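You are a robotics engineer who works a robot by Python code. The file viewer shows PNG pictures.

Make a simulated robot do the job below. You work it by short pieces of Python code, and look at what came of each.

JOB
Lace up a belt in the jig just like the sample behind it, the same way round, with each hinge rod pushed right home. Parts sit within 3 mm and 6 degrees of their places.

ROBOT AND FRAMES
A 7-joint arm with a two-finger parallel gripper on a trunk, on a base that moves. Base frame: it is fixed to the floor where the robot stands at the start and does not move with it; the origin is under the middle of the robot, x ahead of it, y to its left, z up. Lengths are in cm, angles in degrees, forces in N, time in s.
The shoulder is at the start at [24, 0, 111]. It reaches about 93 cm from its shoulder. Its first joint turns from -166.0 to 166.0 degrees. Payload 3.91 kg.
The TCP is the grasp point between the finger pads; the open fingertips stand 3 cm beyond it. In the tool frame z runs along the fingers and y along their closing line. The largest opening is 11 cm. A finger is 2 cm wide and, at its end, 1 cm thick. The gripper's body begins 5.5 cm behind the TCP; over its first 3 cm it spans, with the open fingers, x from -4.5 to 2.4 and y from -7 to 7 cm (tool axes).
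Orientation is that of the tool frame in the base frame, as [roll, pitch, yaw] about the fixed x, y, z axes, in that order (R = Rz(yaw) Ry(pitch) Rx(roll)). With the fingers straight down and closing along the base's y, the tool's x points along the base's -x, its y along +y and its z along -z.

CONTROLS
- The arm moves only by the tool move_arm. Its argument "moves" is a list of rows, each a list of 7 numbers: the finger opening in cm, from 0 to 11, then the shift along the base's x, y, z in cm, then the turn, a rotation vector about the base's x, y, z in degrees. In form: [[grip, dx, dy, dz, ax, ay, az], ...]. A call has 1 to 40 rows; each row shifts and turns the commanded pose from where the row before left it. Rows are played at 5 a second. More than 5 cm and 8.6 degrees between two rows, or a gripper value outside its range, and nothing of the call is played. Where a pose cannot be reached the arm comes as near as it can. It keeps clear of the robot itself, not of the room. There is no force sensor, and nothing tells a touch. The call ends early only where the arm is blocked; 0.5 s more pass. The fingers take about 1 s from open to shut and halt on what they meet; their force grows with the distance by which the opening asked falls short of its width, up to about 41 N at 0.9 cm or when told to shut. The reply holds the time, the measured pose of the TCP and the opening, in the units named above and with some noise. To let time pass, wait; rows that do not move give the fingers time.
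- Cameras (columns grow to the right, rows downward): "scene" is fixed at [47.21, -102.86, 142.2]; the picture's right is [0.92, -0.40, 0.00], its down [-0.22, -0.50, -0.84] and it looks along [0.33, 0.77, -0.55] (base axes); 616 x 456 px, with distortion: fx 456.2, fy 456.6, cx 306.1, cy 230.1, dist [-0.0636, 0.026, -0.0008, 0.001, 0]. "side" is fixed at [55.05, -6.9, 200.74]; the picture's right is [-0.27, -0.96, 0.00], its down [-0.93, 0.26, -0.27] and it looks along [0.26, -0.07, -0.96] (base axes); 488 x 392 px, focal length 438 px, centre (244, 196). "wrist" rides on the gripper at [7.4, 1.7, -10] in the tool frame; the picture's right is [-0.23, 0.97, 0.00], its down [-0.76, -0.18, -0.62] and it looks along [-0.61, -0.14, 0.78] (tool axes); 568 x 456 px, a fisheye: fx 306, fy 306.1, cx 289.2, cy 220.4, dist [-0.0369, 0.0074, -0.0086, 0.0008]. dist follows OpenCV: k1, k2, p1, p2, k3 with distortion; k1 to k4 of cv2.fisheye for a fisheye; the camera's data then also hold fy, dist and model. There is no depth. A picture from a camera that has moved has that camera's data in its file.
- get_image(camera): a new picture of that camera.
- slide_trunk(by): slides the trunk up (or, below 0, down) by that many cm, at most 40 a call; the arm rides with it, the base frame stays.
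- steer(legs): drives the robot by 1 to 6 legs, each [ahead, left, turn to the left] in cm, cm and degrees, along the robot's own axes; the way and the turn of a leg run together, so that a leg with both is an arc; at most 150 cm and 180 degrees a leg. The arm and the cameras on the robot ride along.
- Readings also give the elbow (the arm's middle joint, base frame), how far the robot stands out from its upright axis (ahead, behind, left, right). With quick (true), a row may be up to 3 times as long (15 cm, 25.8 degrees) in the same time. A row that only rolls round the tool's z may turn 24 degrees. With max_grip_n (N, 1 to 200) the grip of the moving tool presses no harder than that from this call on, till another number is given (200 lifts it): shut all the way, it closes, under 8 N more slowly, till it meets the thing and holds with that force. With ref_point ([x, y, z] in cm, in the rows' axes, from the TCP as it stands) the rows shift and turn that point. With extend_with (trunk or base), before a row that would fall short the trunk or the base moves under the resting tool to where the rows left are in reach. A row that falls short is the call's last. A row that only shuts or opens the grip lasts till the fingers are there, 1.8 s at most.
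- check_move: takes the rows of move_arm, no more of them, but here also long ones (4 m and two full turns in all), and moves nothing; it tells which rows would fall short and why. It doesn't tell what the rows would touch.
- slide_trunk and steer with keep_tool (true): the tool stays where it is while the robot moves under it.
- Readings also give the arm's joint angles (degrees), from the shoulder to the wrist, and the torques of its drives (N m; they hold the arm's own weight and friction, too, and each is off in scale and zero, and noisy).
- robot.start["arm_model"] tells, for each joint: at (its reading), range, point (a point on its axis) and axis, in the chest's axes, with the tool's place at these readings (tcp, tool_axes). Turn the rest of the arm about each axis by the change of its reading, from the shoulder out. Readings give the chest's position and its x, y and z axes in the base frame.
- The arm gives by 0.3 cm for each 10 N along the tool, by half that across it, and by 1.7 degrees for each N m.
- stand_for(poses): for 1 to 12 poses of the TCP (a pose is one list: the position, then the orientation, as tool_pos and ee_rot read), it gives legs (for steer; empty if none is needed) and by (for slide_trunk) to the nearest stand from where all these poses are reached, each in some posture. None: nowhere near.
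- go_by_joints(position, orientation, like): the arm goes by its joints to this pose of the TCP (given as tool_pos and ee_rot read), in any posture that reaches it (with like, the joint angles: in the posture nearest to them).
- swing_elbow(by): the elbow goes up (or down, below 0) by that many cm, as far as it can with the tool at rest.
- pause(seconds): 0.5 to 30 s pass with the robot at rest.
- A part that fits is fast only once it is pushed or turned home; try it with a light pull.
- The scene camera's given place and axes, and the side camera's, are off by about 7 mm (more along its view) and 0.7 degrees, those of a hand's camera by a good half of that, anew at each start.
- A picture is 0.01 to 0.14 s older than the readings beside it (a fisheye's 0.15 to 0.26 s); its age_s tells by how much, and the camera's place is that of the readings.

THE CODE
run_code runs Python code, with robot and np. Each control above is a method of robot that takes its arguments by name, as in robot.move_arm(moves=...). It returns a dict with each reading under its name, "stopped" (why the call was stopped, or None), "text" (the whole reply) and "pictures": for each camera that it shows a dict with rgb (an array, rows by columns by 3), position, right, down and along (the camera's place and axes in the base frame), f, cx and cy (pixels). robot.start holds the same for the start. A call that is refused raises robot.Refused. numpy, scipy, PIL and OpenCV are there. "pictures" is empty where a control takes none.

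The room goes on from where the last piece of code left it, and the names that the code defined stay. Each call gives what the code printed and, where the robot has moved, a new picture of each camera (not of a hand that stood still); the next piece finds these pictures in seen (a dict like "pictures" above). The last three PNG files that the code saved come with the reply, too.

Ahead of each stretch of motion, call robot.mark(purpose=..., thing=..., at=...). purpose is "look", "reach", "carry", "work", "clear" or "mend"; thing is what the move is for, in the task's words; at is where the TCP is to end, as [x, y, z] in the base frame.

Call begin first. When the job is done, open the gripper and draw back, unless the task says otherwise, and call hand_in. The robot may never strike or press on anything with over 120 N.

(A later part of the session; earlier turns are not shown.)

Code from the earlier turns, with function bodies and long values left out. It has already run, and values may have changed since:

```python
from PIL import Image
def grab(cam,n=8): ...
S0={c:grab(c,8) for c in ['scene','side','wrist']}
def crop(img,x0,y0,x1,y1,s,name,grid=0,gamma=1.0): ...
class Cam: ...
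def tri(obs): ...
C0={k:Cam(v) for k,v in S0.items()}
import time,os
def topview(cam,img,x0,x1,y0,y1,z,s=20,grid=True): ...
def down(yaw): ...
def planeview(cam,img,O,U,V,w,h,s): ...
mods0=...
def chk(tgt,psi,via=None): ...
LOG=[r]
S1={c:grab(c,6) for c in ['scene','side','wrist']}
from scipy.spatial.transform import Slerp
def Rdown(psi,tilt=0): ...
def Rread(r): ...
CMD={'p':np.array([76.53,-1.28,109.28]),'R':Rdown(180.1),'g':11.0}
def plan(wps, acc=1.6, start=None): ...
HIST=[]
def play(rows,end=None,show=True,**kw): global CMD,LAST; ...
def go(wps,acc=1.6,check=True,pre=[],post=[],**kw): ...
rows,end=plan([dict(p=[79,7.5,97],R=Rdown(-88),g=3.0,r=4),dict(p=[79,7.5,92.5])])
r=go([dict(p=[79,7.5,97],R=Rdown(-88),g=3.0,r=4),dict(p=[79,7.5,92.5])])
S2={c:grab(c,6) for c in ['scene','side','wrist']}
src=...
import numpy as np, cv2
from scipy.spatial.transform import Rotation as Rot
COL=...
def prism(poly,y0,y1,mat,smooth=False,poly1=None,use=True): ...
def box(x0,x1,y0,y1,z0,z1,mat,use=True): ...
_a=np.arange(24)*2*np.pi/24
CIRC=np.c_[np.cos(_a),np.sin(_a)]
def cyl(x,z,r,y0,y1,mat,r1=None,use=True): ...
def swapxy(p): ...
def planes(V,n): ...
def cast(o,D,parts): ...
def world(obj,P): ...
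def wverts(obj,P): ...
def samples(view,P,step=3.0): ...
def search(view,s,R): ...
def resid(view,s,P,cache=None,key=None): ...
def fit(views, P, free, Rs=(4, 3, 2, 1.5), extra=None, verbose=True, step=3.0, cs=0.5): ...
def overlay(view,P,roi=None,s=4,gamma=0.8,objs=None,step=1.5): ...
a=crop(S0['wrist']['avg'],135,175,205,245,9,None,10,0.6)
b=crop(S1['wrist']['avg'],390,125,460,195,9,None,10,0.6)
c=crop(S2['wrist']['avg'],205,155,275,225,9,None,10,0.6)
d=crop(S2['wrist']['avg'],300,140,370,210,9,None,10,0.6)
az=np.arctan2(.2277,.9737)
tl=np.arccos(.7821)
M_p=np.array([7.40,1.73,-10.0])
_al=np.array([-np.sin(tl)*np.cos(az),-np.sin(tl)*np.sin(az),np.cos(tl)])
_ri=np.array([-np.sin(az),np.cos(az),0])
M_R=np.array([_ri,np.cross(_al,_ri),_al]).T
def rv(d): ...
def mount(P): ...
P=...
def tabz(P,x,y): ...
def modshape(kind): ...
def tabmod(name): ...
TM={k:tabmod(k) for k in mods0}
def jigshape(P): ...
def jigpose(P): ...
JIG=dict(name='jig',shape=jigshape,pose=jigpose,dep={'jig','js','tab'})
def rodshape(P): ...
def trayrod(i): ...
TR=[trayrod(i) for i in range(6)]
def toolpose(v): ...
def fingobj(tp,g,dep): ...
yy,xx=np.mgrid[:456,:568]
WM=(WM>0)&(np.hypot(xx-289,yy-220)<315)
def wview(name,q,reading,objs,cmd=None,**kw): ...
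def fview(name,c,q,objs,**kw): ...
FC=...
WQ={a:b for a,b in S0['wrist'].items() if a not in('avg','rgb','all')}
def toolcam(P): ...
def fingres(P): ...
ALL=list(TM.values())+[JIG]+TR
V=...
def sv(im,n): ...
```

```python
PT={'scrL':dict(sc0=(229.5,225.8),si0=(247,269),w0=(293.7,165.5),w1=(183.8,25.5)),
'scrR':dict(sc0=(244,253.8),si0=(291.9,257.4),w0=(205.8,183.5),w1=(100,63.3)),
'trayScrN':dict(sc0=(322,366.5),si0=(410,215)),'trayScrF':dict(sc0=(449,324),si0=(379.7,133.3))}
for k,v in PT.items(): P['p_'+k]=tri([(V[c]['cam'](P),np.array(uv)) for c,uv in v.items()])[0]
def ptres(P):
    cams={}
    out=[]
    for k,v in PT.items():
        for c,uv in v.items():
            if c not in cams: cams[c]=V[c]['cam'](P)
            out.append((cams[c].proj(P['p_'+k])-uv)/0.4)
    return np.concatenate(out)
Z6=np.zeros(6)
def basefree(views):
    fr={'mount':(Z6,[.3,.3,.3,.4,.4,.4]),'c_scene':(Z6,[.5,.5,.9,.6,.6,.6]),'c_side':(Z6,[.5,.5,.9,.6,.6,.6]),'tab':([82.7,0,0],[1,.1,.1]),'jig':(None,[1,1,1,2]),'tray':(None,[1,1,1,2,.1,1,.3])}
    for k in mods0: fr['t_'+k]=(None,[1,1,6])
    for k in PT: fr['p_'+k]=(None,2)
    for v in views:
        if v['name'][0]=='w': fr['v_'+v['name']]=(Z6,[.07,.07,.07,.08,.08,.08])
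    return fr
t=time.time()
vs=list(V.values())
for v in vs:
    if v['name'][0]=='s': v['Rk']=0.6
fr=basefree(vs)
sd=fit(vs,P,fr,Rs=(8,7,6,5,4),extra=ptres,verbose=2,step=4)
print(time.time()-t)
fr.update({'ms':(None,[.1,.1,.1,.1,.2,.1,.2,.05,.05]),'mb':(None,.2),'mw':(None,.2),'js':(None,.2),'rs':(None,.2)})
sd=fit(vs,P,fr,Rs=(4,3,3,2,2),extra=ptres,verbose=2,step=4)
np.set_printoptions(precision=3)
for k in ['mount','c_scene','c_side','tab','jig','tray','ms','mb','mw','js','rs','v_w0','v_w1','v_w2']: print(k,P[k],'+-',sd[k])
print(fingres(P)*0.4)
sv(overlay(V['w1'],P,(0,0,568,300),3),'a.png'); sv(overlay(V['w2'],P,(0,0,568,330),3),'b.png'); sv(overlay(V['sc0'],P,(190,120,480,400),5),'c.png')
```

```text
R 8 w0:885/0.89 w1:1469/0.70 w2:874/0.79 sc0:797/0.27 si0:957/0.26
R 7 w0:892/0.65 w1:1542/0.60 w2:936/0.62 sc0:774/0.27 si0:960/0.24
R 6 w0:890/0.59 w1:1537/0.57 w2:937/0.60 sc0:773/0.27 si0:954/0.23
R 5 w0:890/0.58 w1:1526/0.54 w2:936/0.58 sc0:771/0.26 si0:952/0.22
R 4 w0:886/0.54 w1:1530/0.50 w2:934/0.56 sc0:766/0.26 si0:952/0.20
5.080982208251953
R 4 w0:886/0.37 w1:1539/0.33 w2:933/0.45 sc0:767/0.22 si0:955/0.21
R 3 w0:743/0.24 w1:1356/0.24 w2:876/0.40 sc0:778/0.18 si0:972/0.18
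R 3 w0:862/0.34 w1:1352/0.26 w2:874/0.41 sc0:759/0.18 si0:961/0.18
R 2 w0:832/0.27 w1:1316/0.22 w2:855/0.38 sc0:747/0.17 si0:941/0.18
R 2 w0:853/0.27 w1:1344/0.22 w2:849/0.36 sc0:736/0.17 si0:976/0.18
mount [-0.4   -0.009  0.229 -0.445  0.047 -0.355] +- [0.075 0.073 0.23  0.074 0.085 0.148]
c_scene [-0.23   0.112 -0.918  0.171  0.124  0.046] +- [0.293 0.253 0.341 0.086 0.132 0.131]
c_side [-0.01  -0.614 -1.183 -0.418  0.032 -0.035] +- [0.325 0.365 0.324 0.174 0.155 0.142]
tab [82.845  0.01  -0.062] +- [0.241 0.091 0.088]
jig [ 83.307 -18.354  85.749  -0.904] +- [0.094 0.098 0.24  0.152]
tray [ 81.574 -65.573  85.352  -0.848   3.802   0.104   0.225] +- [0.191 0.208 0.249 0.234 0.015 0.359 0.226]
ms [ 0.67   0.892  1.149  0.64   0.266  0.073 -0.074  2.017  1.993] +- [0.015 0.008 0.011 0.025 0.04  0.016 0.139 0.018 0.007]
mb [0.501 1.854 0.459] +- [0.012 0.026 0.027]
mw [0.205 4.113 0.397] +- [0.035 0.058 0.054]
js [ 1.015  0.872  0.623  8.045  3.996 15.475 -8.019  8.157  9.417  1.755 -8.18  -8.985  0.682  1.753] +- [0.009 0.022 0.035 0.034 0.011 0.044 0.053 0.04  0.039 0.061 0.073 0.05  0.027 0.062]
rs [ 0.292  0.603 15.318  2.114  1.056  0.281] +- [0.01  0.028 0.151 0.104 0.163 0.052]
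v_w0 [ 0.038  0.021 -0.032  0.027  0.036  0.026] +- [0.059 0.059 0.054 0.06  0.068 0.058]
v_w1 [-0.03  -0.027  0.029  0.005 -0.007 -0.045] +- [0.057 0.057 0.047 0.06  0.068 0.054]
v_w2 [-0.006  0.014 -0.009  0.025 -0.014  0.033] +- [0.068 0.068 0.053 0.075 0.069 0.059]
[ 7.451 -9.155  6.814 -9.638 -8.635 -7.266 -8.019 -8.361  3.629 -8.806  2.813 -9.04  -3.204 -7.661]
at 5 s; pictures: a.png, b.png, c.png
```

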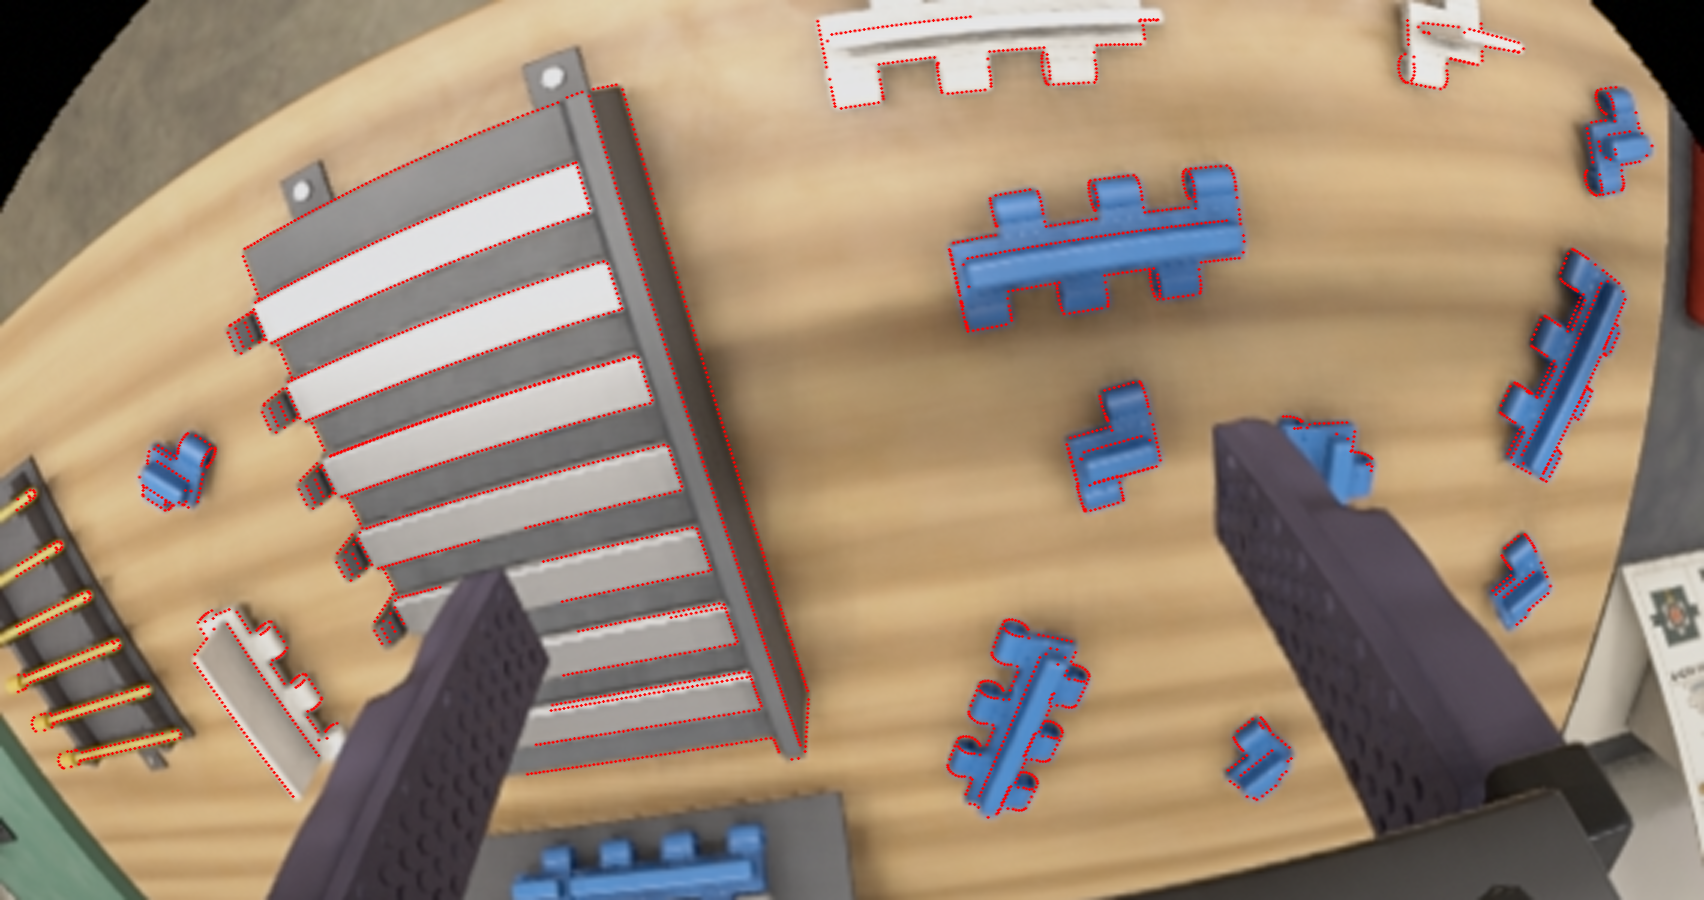

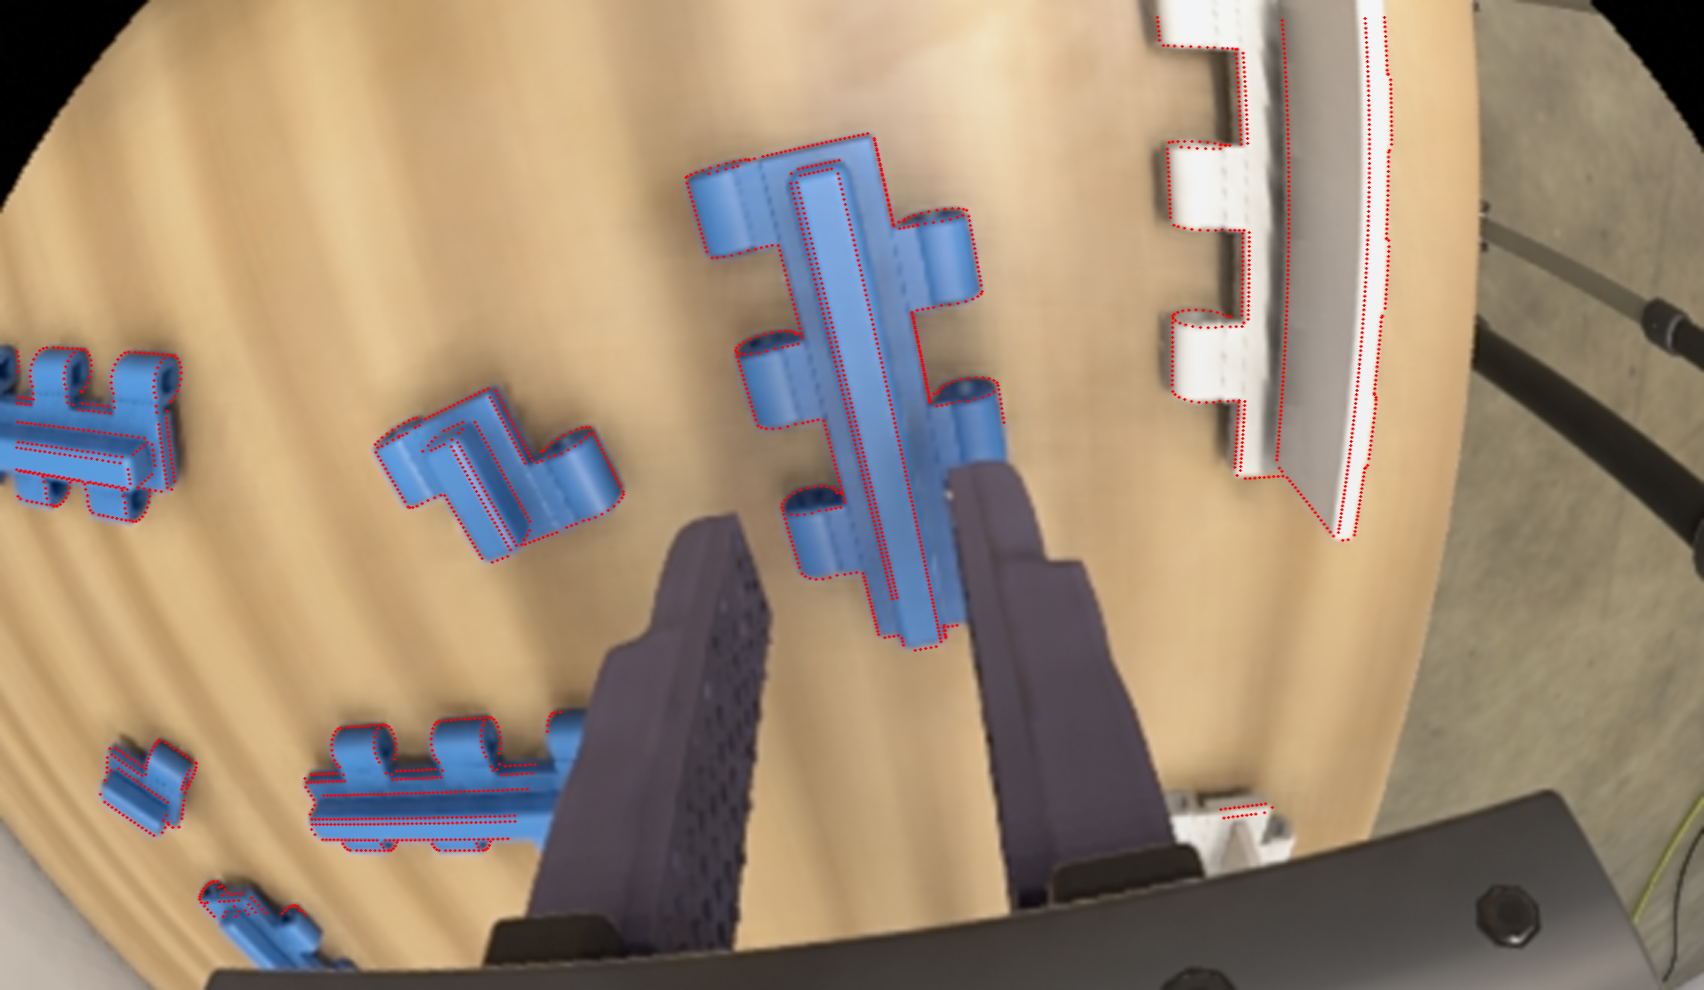

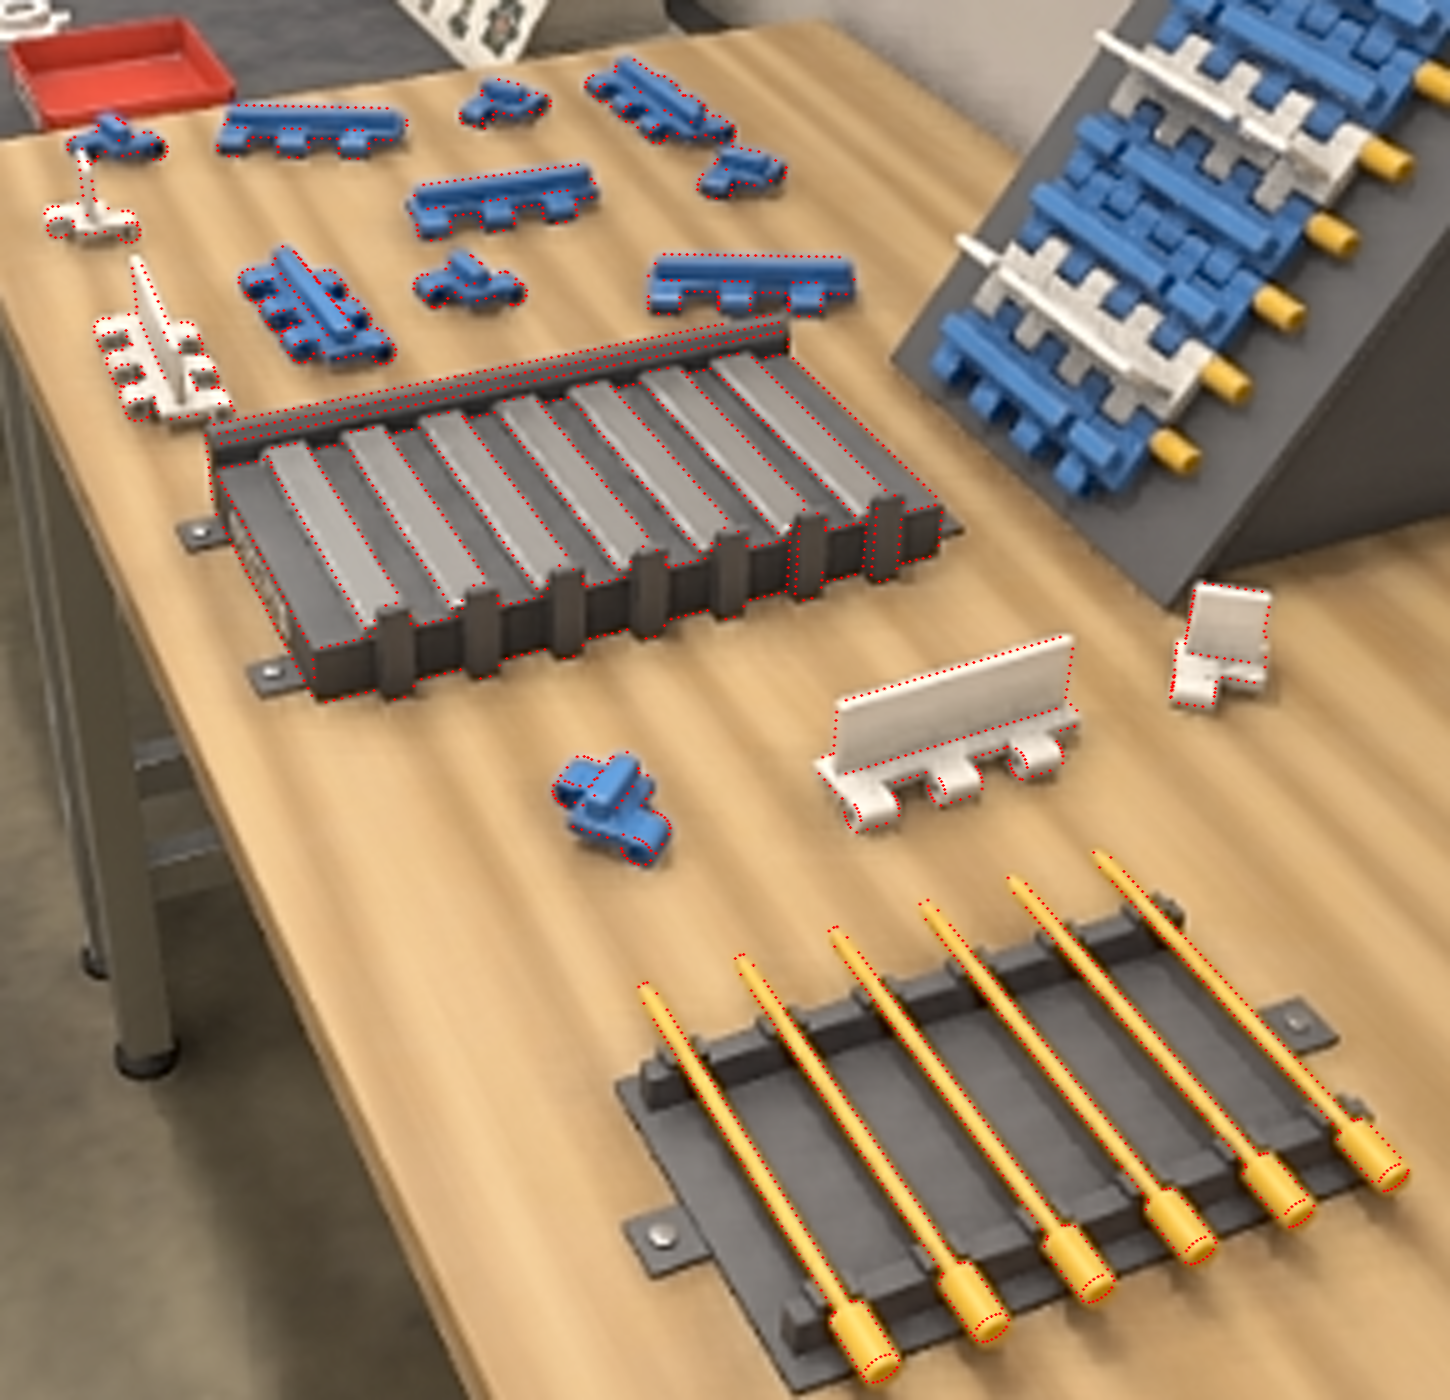

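```python
def ex(P): return np.r_[ptres(P),fingres(P)]
P['js'][0:3]=[0.9,1.05,0.6]
fr=basefree(vs)
fr.update({'ms':(None,[.1,.1,.1,.1,.2,.1,.2,0,0]),'mb':(None,.2),'mw':(None,.2),'js':(None,[.2,.2,.2,.2,0]+[.2]*9),'rs':(None,.2),'fing':([1,3,0],[.2,1,.03])})
P['ms'][7:9]=2; P['js'][4]=4
sd=fit(vs,P,fr,Rs=(3,2,2,1.5,1.5),extra=ex,step=4)
for k in ['mount','fing','c_scene','c_side','tab','jig','tray','ms','mb','mw','js','rs','v_w0','v_w1','v_w2']: print(k,P[k],'+-',sd[k])
print(fingres(P)*0.4)
a=crop(S2['wrist']['avg'],0,100,80,185,9,None,10,0.7); b=crop(S2['wrist']['avg'],365,230,445,315,9,None,10,1.0); sv(np.hstack([a,b]),'a.png')
a=crop(S2['wrist']['avg'],95,225,185,295,8,None,10,0.7); b=crop(S2['wrist']['avg'],245,100,345,170,8,None,10,0.7); sv(np.hstack([a,b]),'b.png')
a=crop(S0['scene']['avg'],135,70,195,160,8,None,10,0.7); b=crop(S2['scene']['avg'],215,85,290,175,8,None,10,0.7); sv(np.hstack([a,b]),'c.png')
cs=V['sc0']['cam'](P)
for nm,g in [('w0',11),('w2',3)]:
    R,t=V[nm]['tp'](P)
    for z in (P['fing'][1],3): print(nm,z,cs.proj(np.array([(sx,sy*g/2,z) for sx in(-1,1) for sy in(-1,1)])@R.T+t).round(1).tolist())
```

```text
R 1.5 w0:830/0.25 w1:1319/0.19 w2:799/0.31 sc0:738/0.14 si0:950/0.20
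R 1.5 w0:844/0.25 w1:1291/0.19 w2:768/0.31 sc0:744/0.15 si0:968/0.20
mount [-0.522 -0.055  0.28  -0.419  0.041 -0.548] +- [0.029 0.023 0.224 0.07  0.083 0.087]
fing [0.972 2.011 0.046] +- [0.009 0.227 0.013]
c_scene [ 0.12   0.078 -0.785  0.166  0.008 -0.118] +- [0.214 0.237 0.217 0.085 0.102 0.111]
c_side [ 0.099 -0.595 -1.126 -0.353 -0.076 -0.212] +- [0.322 0.368 0.244 0.174 0.154 0.093]
tab [82.753 -0.002 -0.035] +- [0.228 0.089 0.087]
jig [ 83.483 -18.286  85.692  -0.703] +- [0.056 0.059 0.228 0.104]
tray [ 81.906 -65.53   85.3    -0.695   3.806  -0.028   0.26 ] +- [0.121 0.132 0.237 0.202 0.012 0.334 0.237]
ms [ 0.693  0.889  1.161  0.626  0.485  0.058 -0.089  2.     2.   ] +- [0.009 0.007 0.011 0.029 0.042 0.014 0.164]
mb [0.502 1.845 0.465] +- [0.012 0.027 0.028]
mw [0.202 4.182 0.42 ] +- [0.039 0.062 0.061]
js [ 0.991  0.887  0.667  8.043  4.    15.482 -8.002  8.149  9.403  1.747 -8.21  -8.994  0.681  1.77 ] +- [0.009 0.022 0.035 0.027 0.021 0.05  0.035 0.033 0.061 0.071 0.047 0.028 0.063]
rs [ 0.291  0.614 15.209  2.05   1.17   0.316] +- [0.01  0.028 0.12  0.108 0.182 0.047]
v_w0 [ 0.02   0.033 -0.033  0.024  0.031  0.022] +- [0.05  0.053 0.054 0.061 0.068 0.056]
v_w1 [-0.056  0.039  0.023  0.021 -0.011 -0.035] +- [0.046 0.046 0.046 0.06  0.068 0.053]
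v_w2 [ 0.018 -0.069 -0.001  0.01  -0.014  0.01 ] +- [0.048 0.05  0.051 0.074 0.068 0.06 ]
[-0.026  0.019  0.227 -0.141  0.07  -0.061 -0.224 -0.255  0.135 -0.013 -0.087  0.459 -0.11   0.148]
w0 2.0107797626288497 [[170.4, 145.0], [162.2, 127.0], [160.2, 146.6], [152.9, 128.4]]
w0 3 [[171.1, 149.6], [162.9, 131.3], [161.0, 151.2], [153.7, 132.7]]
w2 2.0107797626288497 [[256.7, 157.7], [246.3, 159.6], [259.2, 160.5], [248.7, 162.4]]
w2 3 [[256.9, 161.0], [246.6, 162.9], [259.3, 163.8], [248.9, 165.8]]
at 5 s; pictures: a.png, b.png, c.png
```

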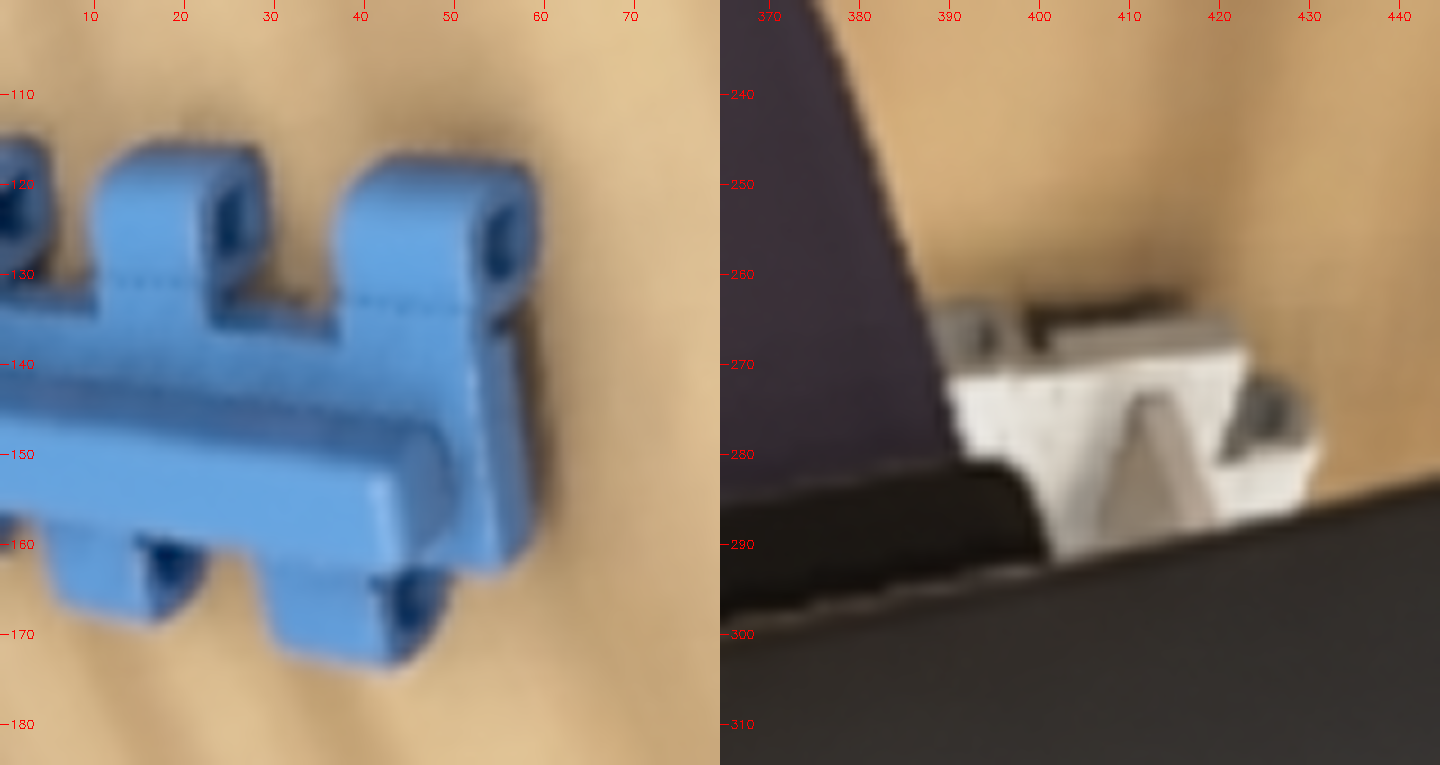

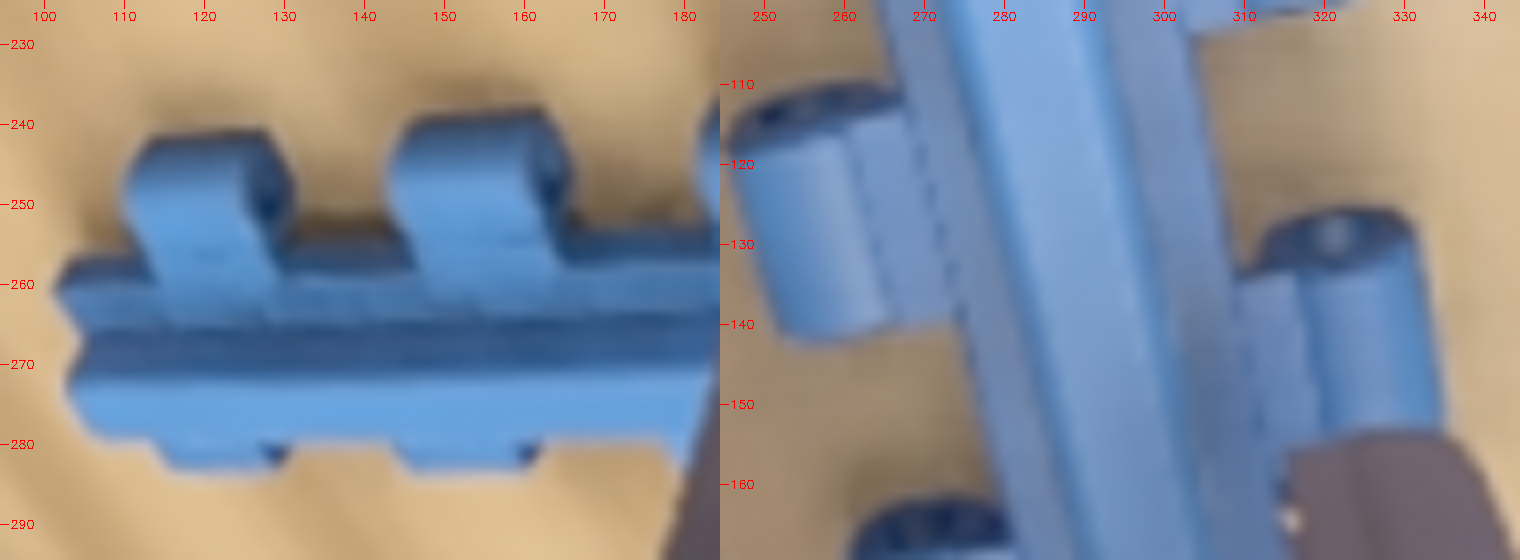

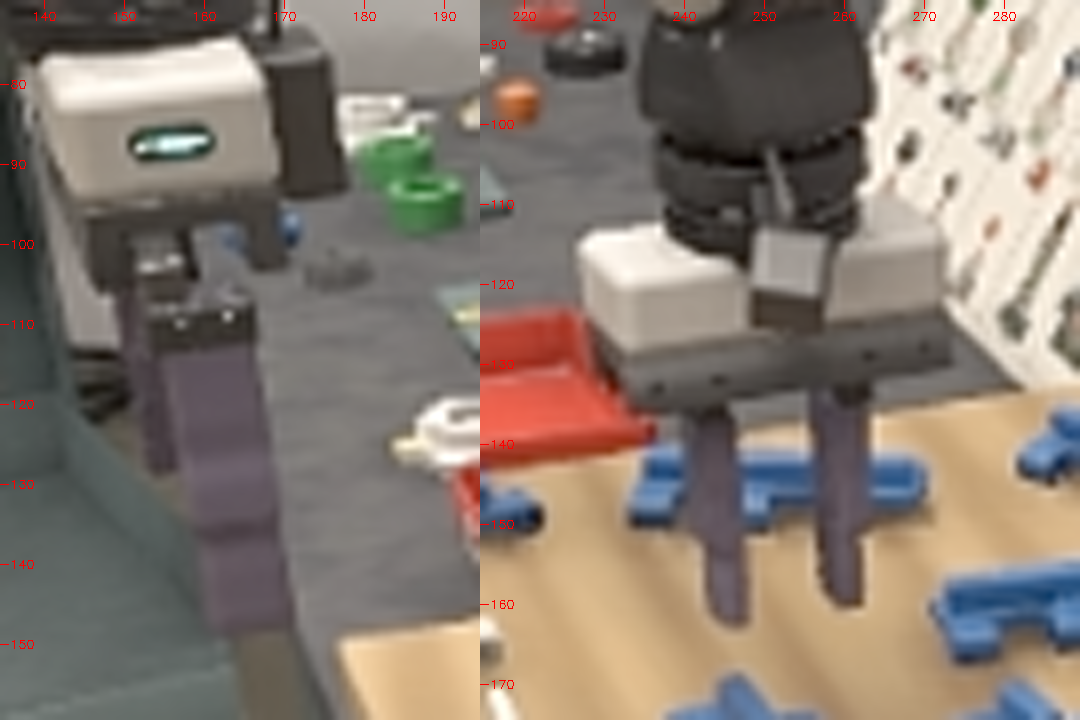

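```python
P['ms'][4]=0.0; P['ms'][6]=0.0
def fingobj(tp,g,dep):
    def f(P):
        parts=[]
        for s in (-1,1):
            parts.append(box(-1.03,1.08,s*(g/2-.03),s*(g/2+1.1),-0.5,2.12,'fing'))
            parts.append(swapxy(prism([(s*(g/2-.03),0.0),(s*(g/2+1.55),0.0),(s*(g/2+1.8),-5.5),(s*(g/2-.03),-5.5)],-1.05,1.1,'fing')))
        return parts
    return dict(name='fingers',shape=f,pose=tp,dep=dep,use=False)
for k in ['w0','w1','w2']: V[k]['objs'][-1]=fingobj(V[k]['tp'],V[k]['g'],{'v_'+k})
for k in mods0: print(k,P['t_'+k],sd['t_'+k])
def grasp_pose(name,dy=0.0):
    x,y,a=P['t_'+name]; zax=tabz(P,x,y)+P['ms'][0]
    tip=P['ms'][3]+0.28 if name[0]=='B' else 2.3
    return np.array([x,y,zax+tip+P['fing'][1]])+rv([0,0,a])@[0,dy,0],Rdown(a-90)
gp,gR=grasp_pose('BL1'); print(gp)
robot.mark(purpose='reach',thing='long blue belt module',at=list(gp))
r=go([dict(p=gp+[0,0,2],R=gR,g=2.4,r=1),dict(p=gp,v=1.0)])
NV=[3]
def snap(objs,n=3,**kw):
    nm='w%d'%NV[0]; NV[0]+=1
    v=wview(nm,grab('wrist',n),LAST,objs,cmd=dict(CMD),**kw); V[nm]=v; return v
v=snap(ALL)
sd=fit([v],P,{'v_'+v['name']:(Z6,[.3,.3,.3,.3,.3,.3])},Rs=(5,3,2,1.5))
R,t=v['tp'](P); print('vision pose - cmd',t-CMD['p'],np.degrees((Rot.from_matrix(R)*CMD['R'].inv()).as_rotvec()))
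sv(overlay(v,P,(100,20,480,320),4),'a.png')
```

```text
BL1 [78.695  7.92   0.972] [0.05  0.05  0.158]
BL2 [93.985 17.529 84.762] [0.072 0.074 0.505]
BL3 [102.872   1.241  64.644] [0.065 0.072 0.349]
BL4 [86.487 32.74  63.361] [0.084 0.091 0.643]
BL5 [109.349  27.843   2.067] [0.108 0.11  0.931]
BS1 [87.905  7.424  7.351] [0.056 0.057 0.432]
BS2 [109.358  15.271  40.403] [0.099 0.098 1.444]
BS3 [99.768 31.793 35.008] [0.118 0.123 2.366]
BS4 [74.053 35.824 11.893] [0.087 0.102 1.587]
BS5 [ 76.444 -38.425 -49.081] [0.092 0.098 1.474]
WL1 [69.126  5.031 -3.342] [0.051 0.049 0.183]
WL2 [ 91.02  -40.458  91.746] [0.091 0.088 0.6  ]
WS1 [69.826 24.851 -6.493] [0.07  0.08  1.356]
WS2 [105.021 -40.143  51.514] [0.125 0.123 2.476]
[78.695  7.92  86.354]
t 7.1 rows 6 cmd [78.695  7.92  86.354] err [-0.125  0.19   0.066] rot [-0.002  0.1    0.128] grip 2.38 stopped None J [-66.2, 100.8, 101.6, 136.7, 90.8, 74.3, 19.6] Tq [0.12, 12.69, -7.03, 0.16, 0.26, 0.04, -0.04]
R 1.5 w3:896/0.54
vision pose - cmd [-0.001  0.101 -0.096] [0.241 0.12  0.019]
at 7 s; pictures: scene, wrist, side, a.png
```

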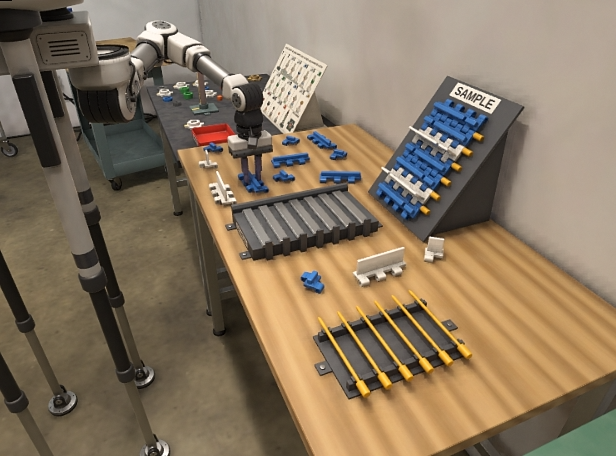

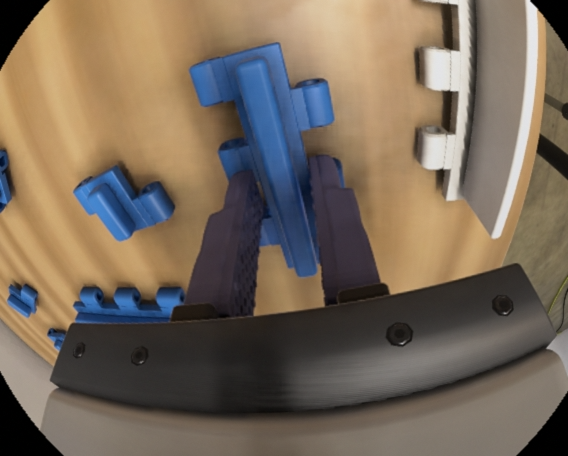

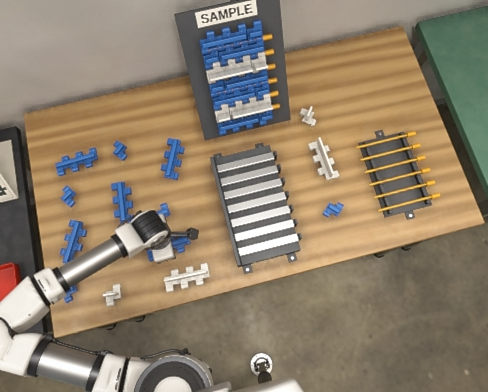

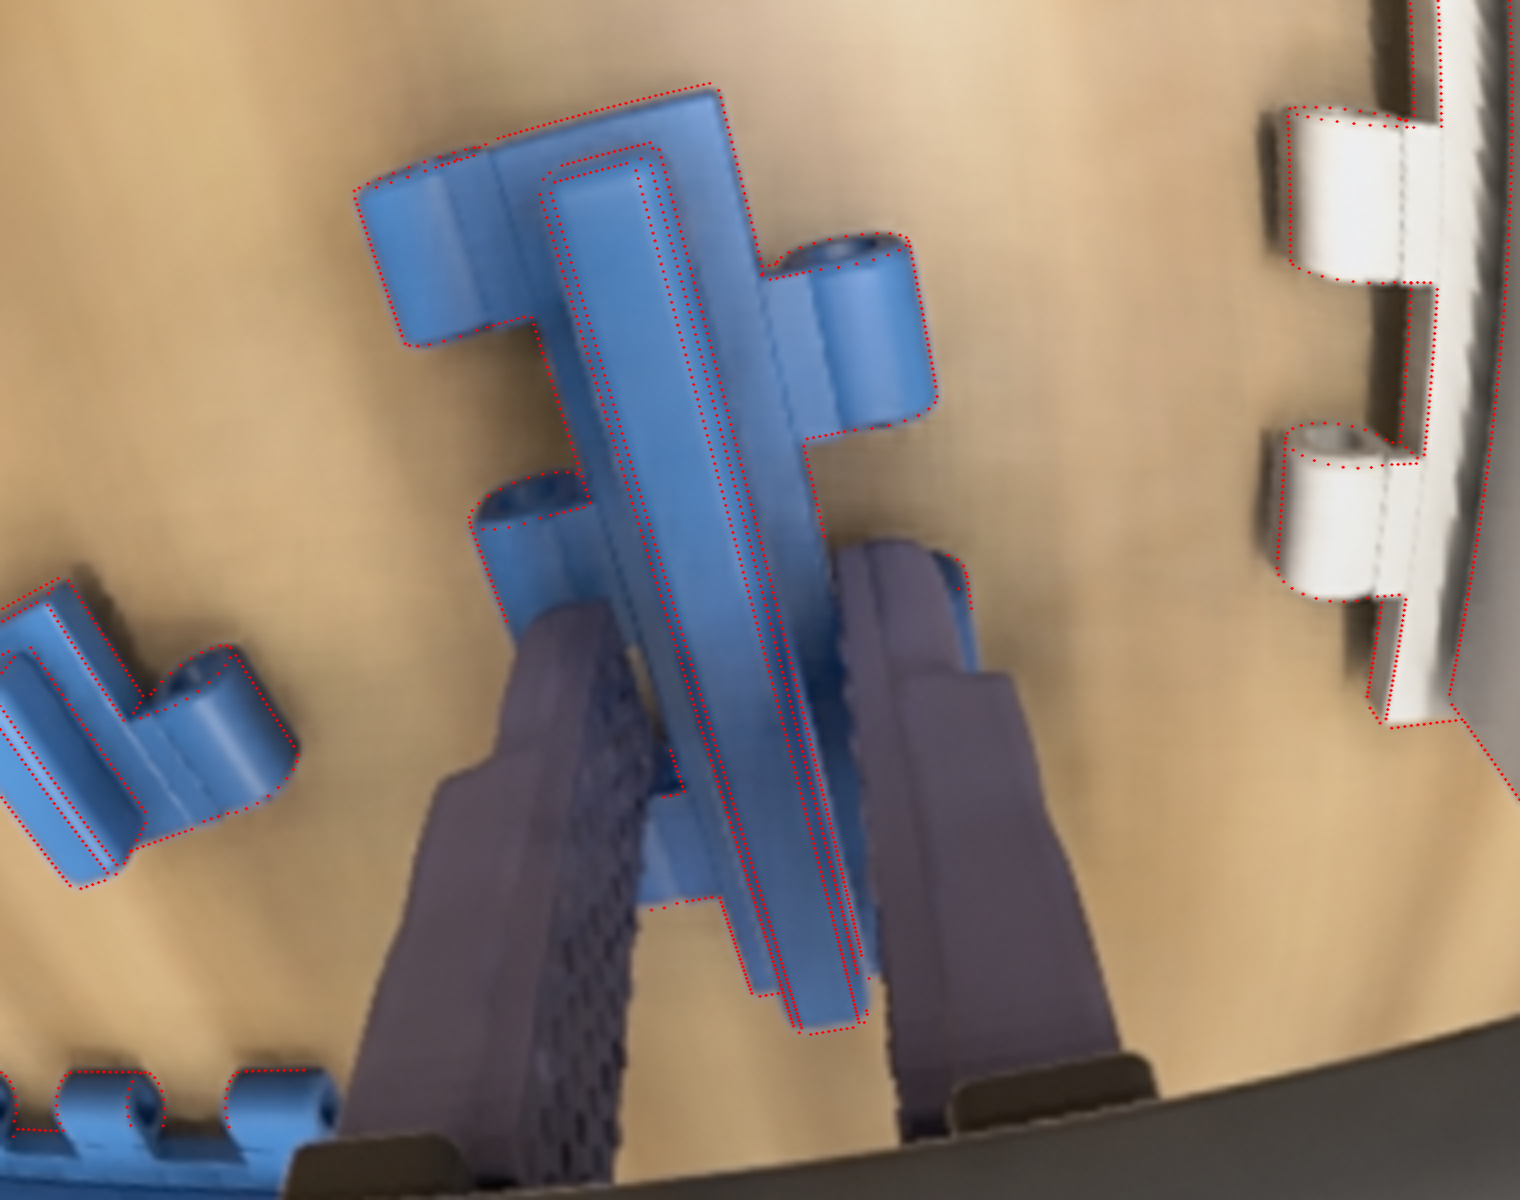

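```python
MS_SIG=[.1,.1,.1,.1,0,.1,0,0,0]
def globalfit(names,Rs=(2,1.5,1.5),more={},**kw):
    vs=[V[n] for n in names]
    fr=basefree(vs)
    fr.update({'ms':(None,MS_SIG),'mb':(None,.2),'mw':(None,.2),'js':(None,[.2,.2,.2,.2,0]+[.2]*9),'rs':(None,.2),'fing':([1,2.1,0],[.2,.3,.03])}); fr.update(more)
    return fit(vs,P,fr,Rs=Rs,extra=ex,step=4,**kw)
GV=['w0','w1','w2','w3','sc0','si0']
sd=globalfit(GV,(3,2,1.5))
for k in ['mount','fing','tab','jig','ms','mb','mw','js','v_w0','v_w1','v_w2','v_w3','t_BL1']: print(k,P[k])
def slotpose(row,side,kind):
    Y={('L','L'):2,('R','S'):-6,('L','S'):6,('R','L'):-2}[(side,kind)]
    R,t=jigpose(P); yc=(P['js'][7]+P['js'][10])/2
    return R,t+R@np.array([(row-4)*4.0,Y+yc,P['ms'][0]])
r=play([[0,0,0,0,0,0,0]])
vg=snap(ALL)
R,t=slotpose(1,'L','L'); HOLD=P['ms'][3]+0.28+P['fing'][1]
tgt=t+[0,0,HOLD]; print(tgt)
robot.mark(purpose='carry',thing='long blue belt module',at=list(tgt))
```

```text
R 1.5 w0:845/0.24 w1:1355/0.18 w2:858/0.37 w3:705/0.40 sc0:742/0.14 si0:894/0.18
mount [-0.498 -0.063  0.285 -0.44  -0.043 -0.582]
fing [0.974 2.016 0.049]
tab [82.781  0.009 -0.008]
jig [ 83.475 -18.244  85.734  -0.65 ]
ms [0.701 0.891 1.155 0.633 0.    0.105 0.    2.    2.   ]
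mb [0.545 1.814 0.476]
mw [0.227 4.216 0.449]
js [ 0.997  0.873  0.662  8.03   4.    15.473 -7.987  8.142  9.395  1.741 -8.203 -8.986  0.684  1.775]
v_w0 [ 0.02   0.028 -0.046  0.022  0.05   0.039]
v_w1 [-0.091  0.066  0.042  0.005  0.007 -0.01 ]
v_w2 [-0.005 -0.049  0.058  0.008 -0.021  0.04 ]
v_w3 [ 0.069 -0.04  -0.065  0.04   0.02  -0.057]
t_BL1 [78.676  7.95   1.086]
t 7.9 rows 1 cmd [78.695  7.92  86.354] err [-0.115  0.2    0.036] rot [-0.002  0.1    0.128] grip 1.06 stopped None J [-66.2, 100.8, 101.6, 136.7, 90.8, 74.3, 19.6] Tq [-0.08, 13.43, -7.26, 0.19, 0.11, 0.15, -0.14]
[ 71.498 -16.138  89.362]
at 8 s; pictures: scene, wrist, side
```

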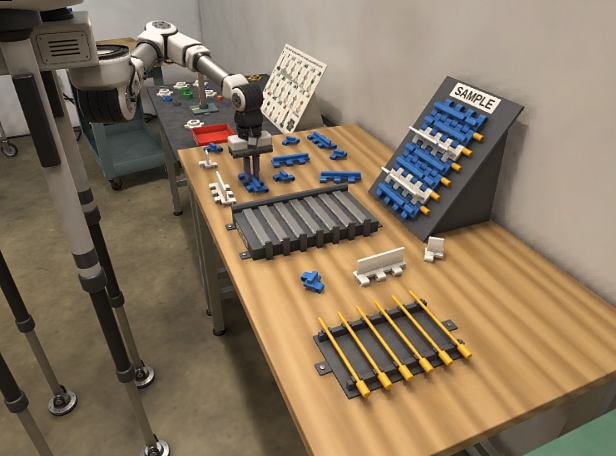

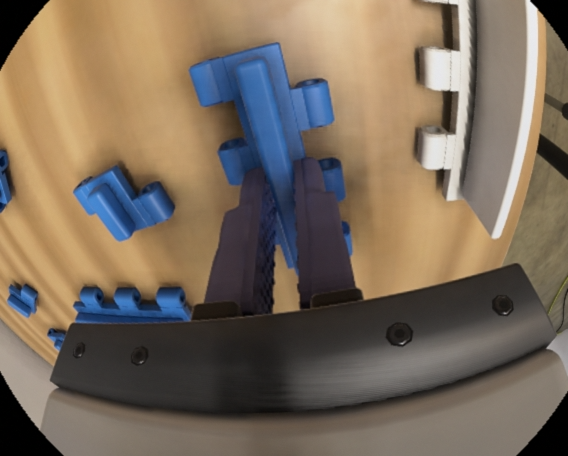

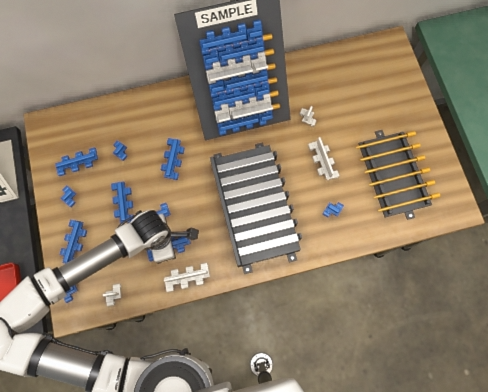

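```python
# module frame in the tool: module X (base x at psi=-90) = -tool y, module Y = -tool x, module Z = -tool z
RMT=Rdown(-90).as_matrix().T
def handmod(name,tp,vkey,hk=None):
    f,dep=modshape(name[:2]); k=hk or 'h_'+name
    def pose(P):
        R,t=tp(P); h=P[k]; return R@RMT@rv(h[3:]),t+R@RMT@h[:3]
    return dict(name=name,shape=f,pose=pose,dep=dep|{k,vkey})
ONTAB=set(mods0); PLACED={}
def scene_objs(): return [TM[k] for k in sorted(ONTAB)]+[JIG]+[PLACED[k] for k in PLACED]+[TR[i] for i in INTRAY]
INTRAY=list(range(6))
def snap_hold(name,n=3):
    v=snap(scene_objs(),n); v['objs'].insert(0,handmod(name,v['tp'],'v_'+v['name'])); return v
ONTAB.discard('BL1'); P['h_BL1']=np.array([0,0,-HOLD,0,0,0.0])
p=CMD['p']; Rp=Rdown(P['jig'][3]-90)
r=go([dict(p=[p[0],p[1],94.2],r=3),dict(p=[tgt[0],tgt[1],94.2],R=Rp,r=2),dict(p=tgt+[0,0,2.4],v=1.5)])
v=snap_hold('BL1')
sd=fit([v],P,{'v_'+v['name']:(Z6,[.3,.3,.3,.3,.3,.3]),'h_BL1':(None,[.1,.3,.3,2,2,1])},Rs=(5,3,2,1.5))
R,t=v['tp'](P); print('vision pose - cmd',t-CMD['p'],np.degrees((Rot.from_matrix(R)*CMD['R'].inv()).as_rotvec())); print(P['h_BL1'],sd)
sv(overlay(v,P,(0,0,568,330),3),'a.png'); crop(v['img'],0,0,284,240,6,'b.png',20,0.7)
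```

```text
t 10.6 rows 11 cmd [ 71.498 -16.138  91.762] err [ 0.072  0.138 -0.022] rot [ 0.099 -0.101 -0.151] grip 1.06 stopped None J [-22.7, 108.4, 95.4, 132.8, 79.7, 73.8, -16.9] Tq [0.37, 13.35, -8.24, -2.0, 0.06, 0.19, 0.0]
R 1.5 w5:1664/0.30
vision pose - cmd [ 0.053  0.023 -0.043] [0.204 0.258 0.085]
[ 0.022 -0.107 -2.85   0.005 -0.266  0.158] {'v_w5': array([0.006, 0.02 , 0.014, 0.07 , 0.046, 0.047]), 'h_BL1': array([0.012, 0.011, 0.035, 0.43 , 0.415, 0.145])}
at 11 s; pictures: scene, wrist, side, a.png, b.png
```

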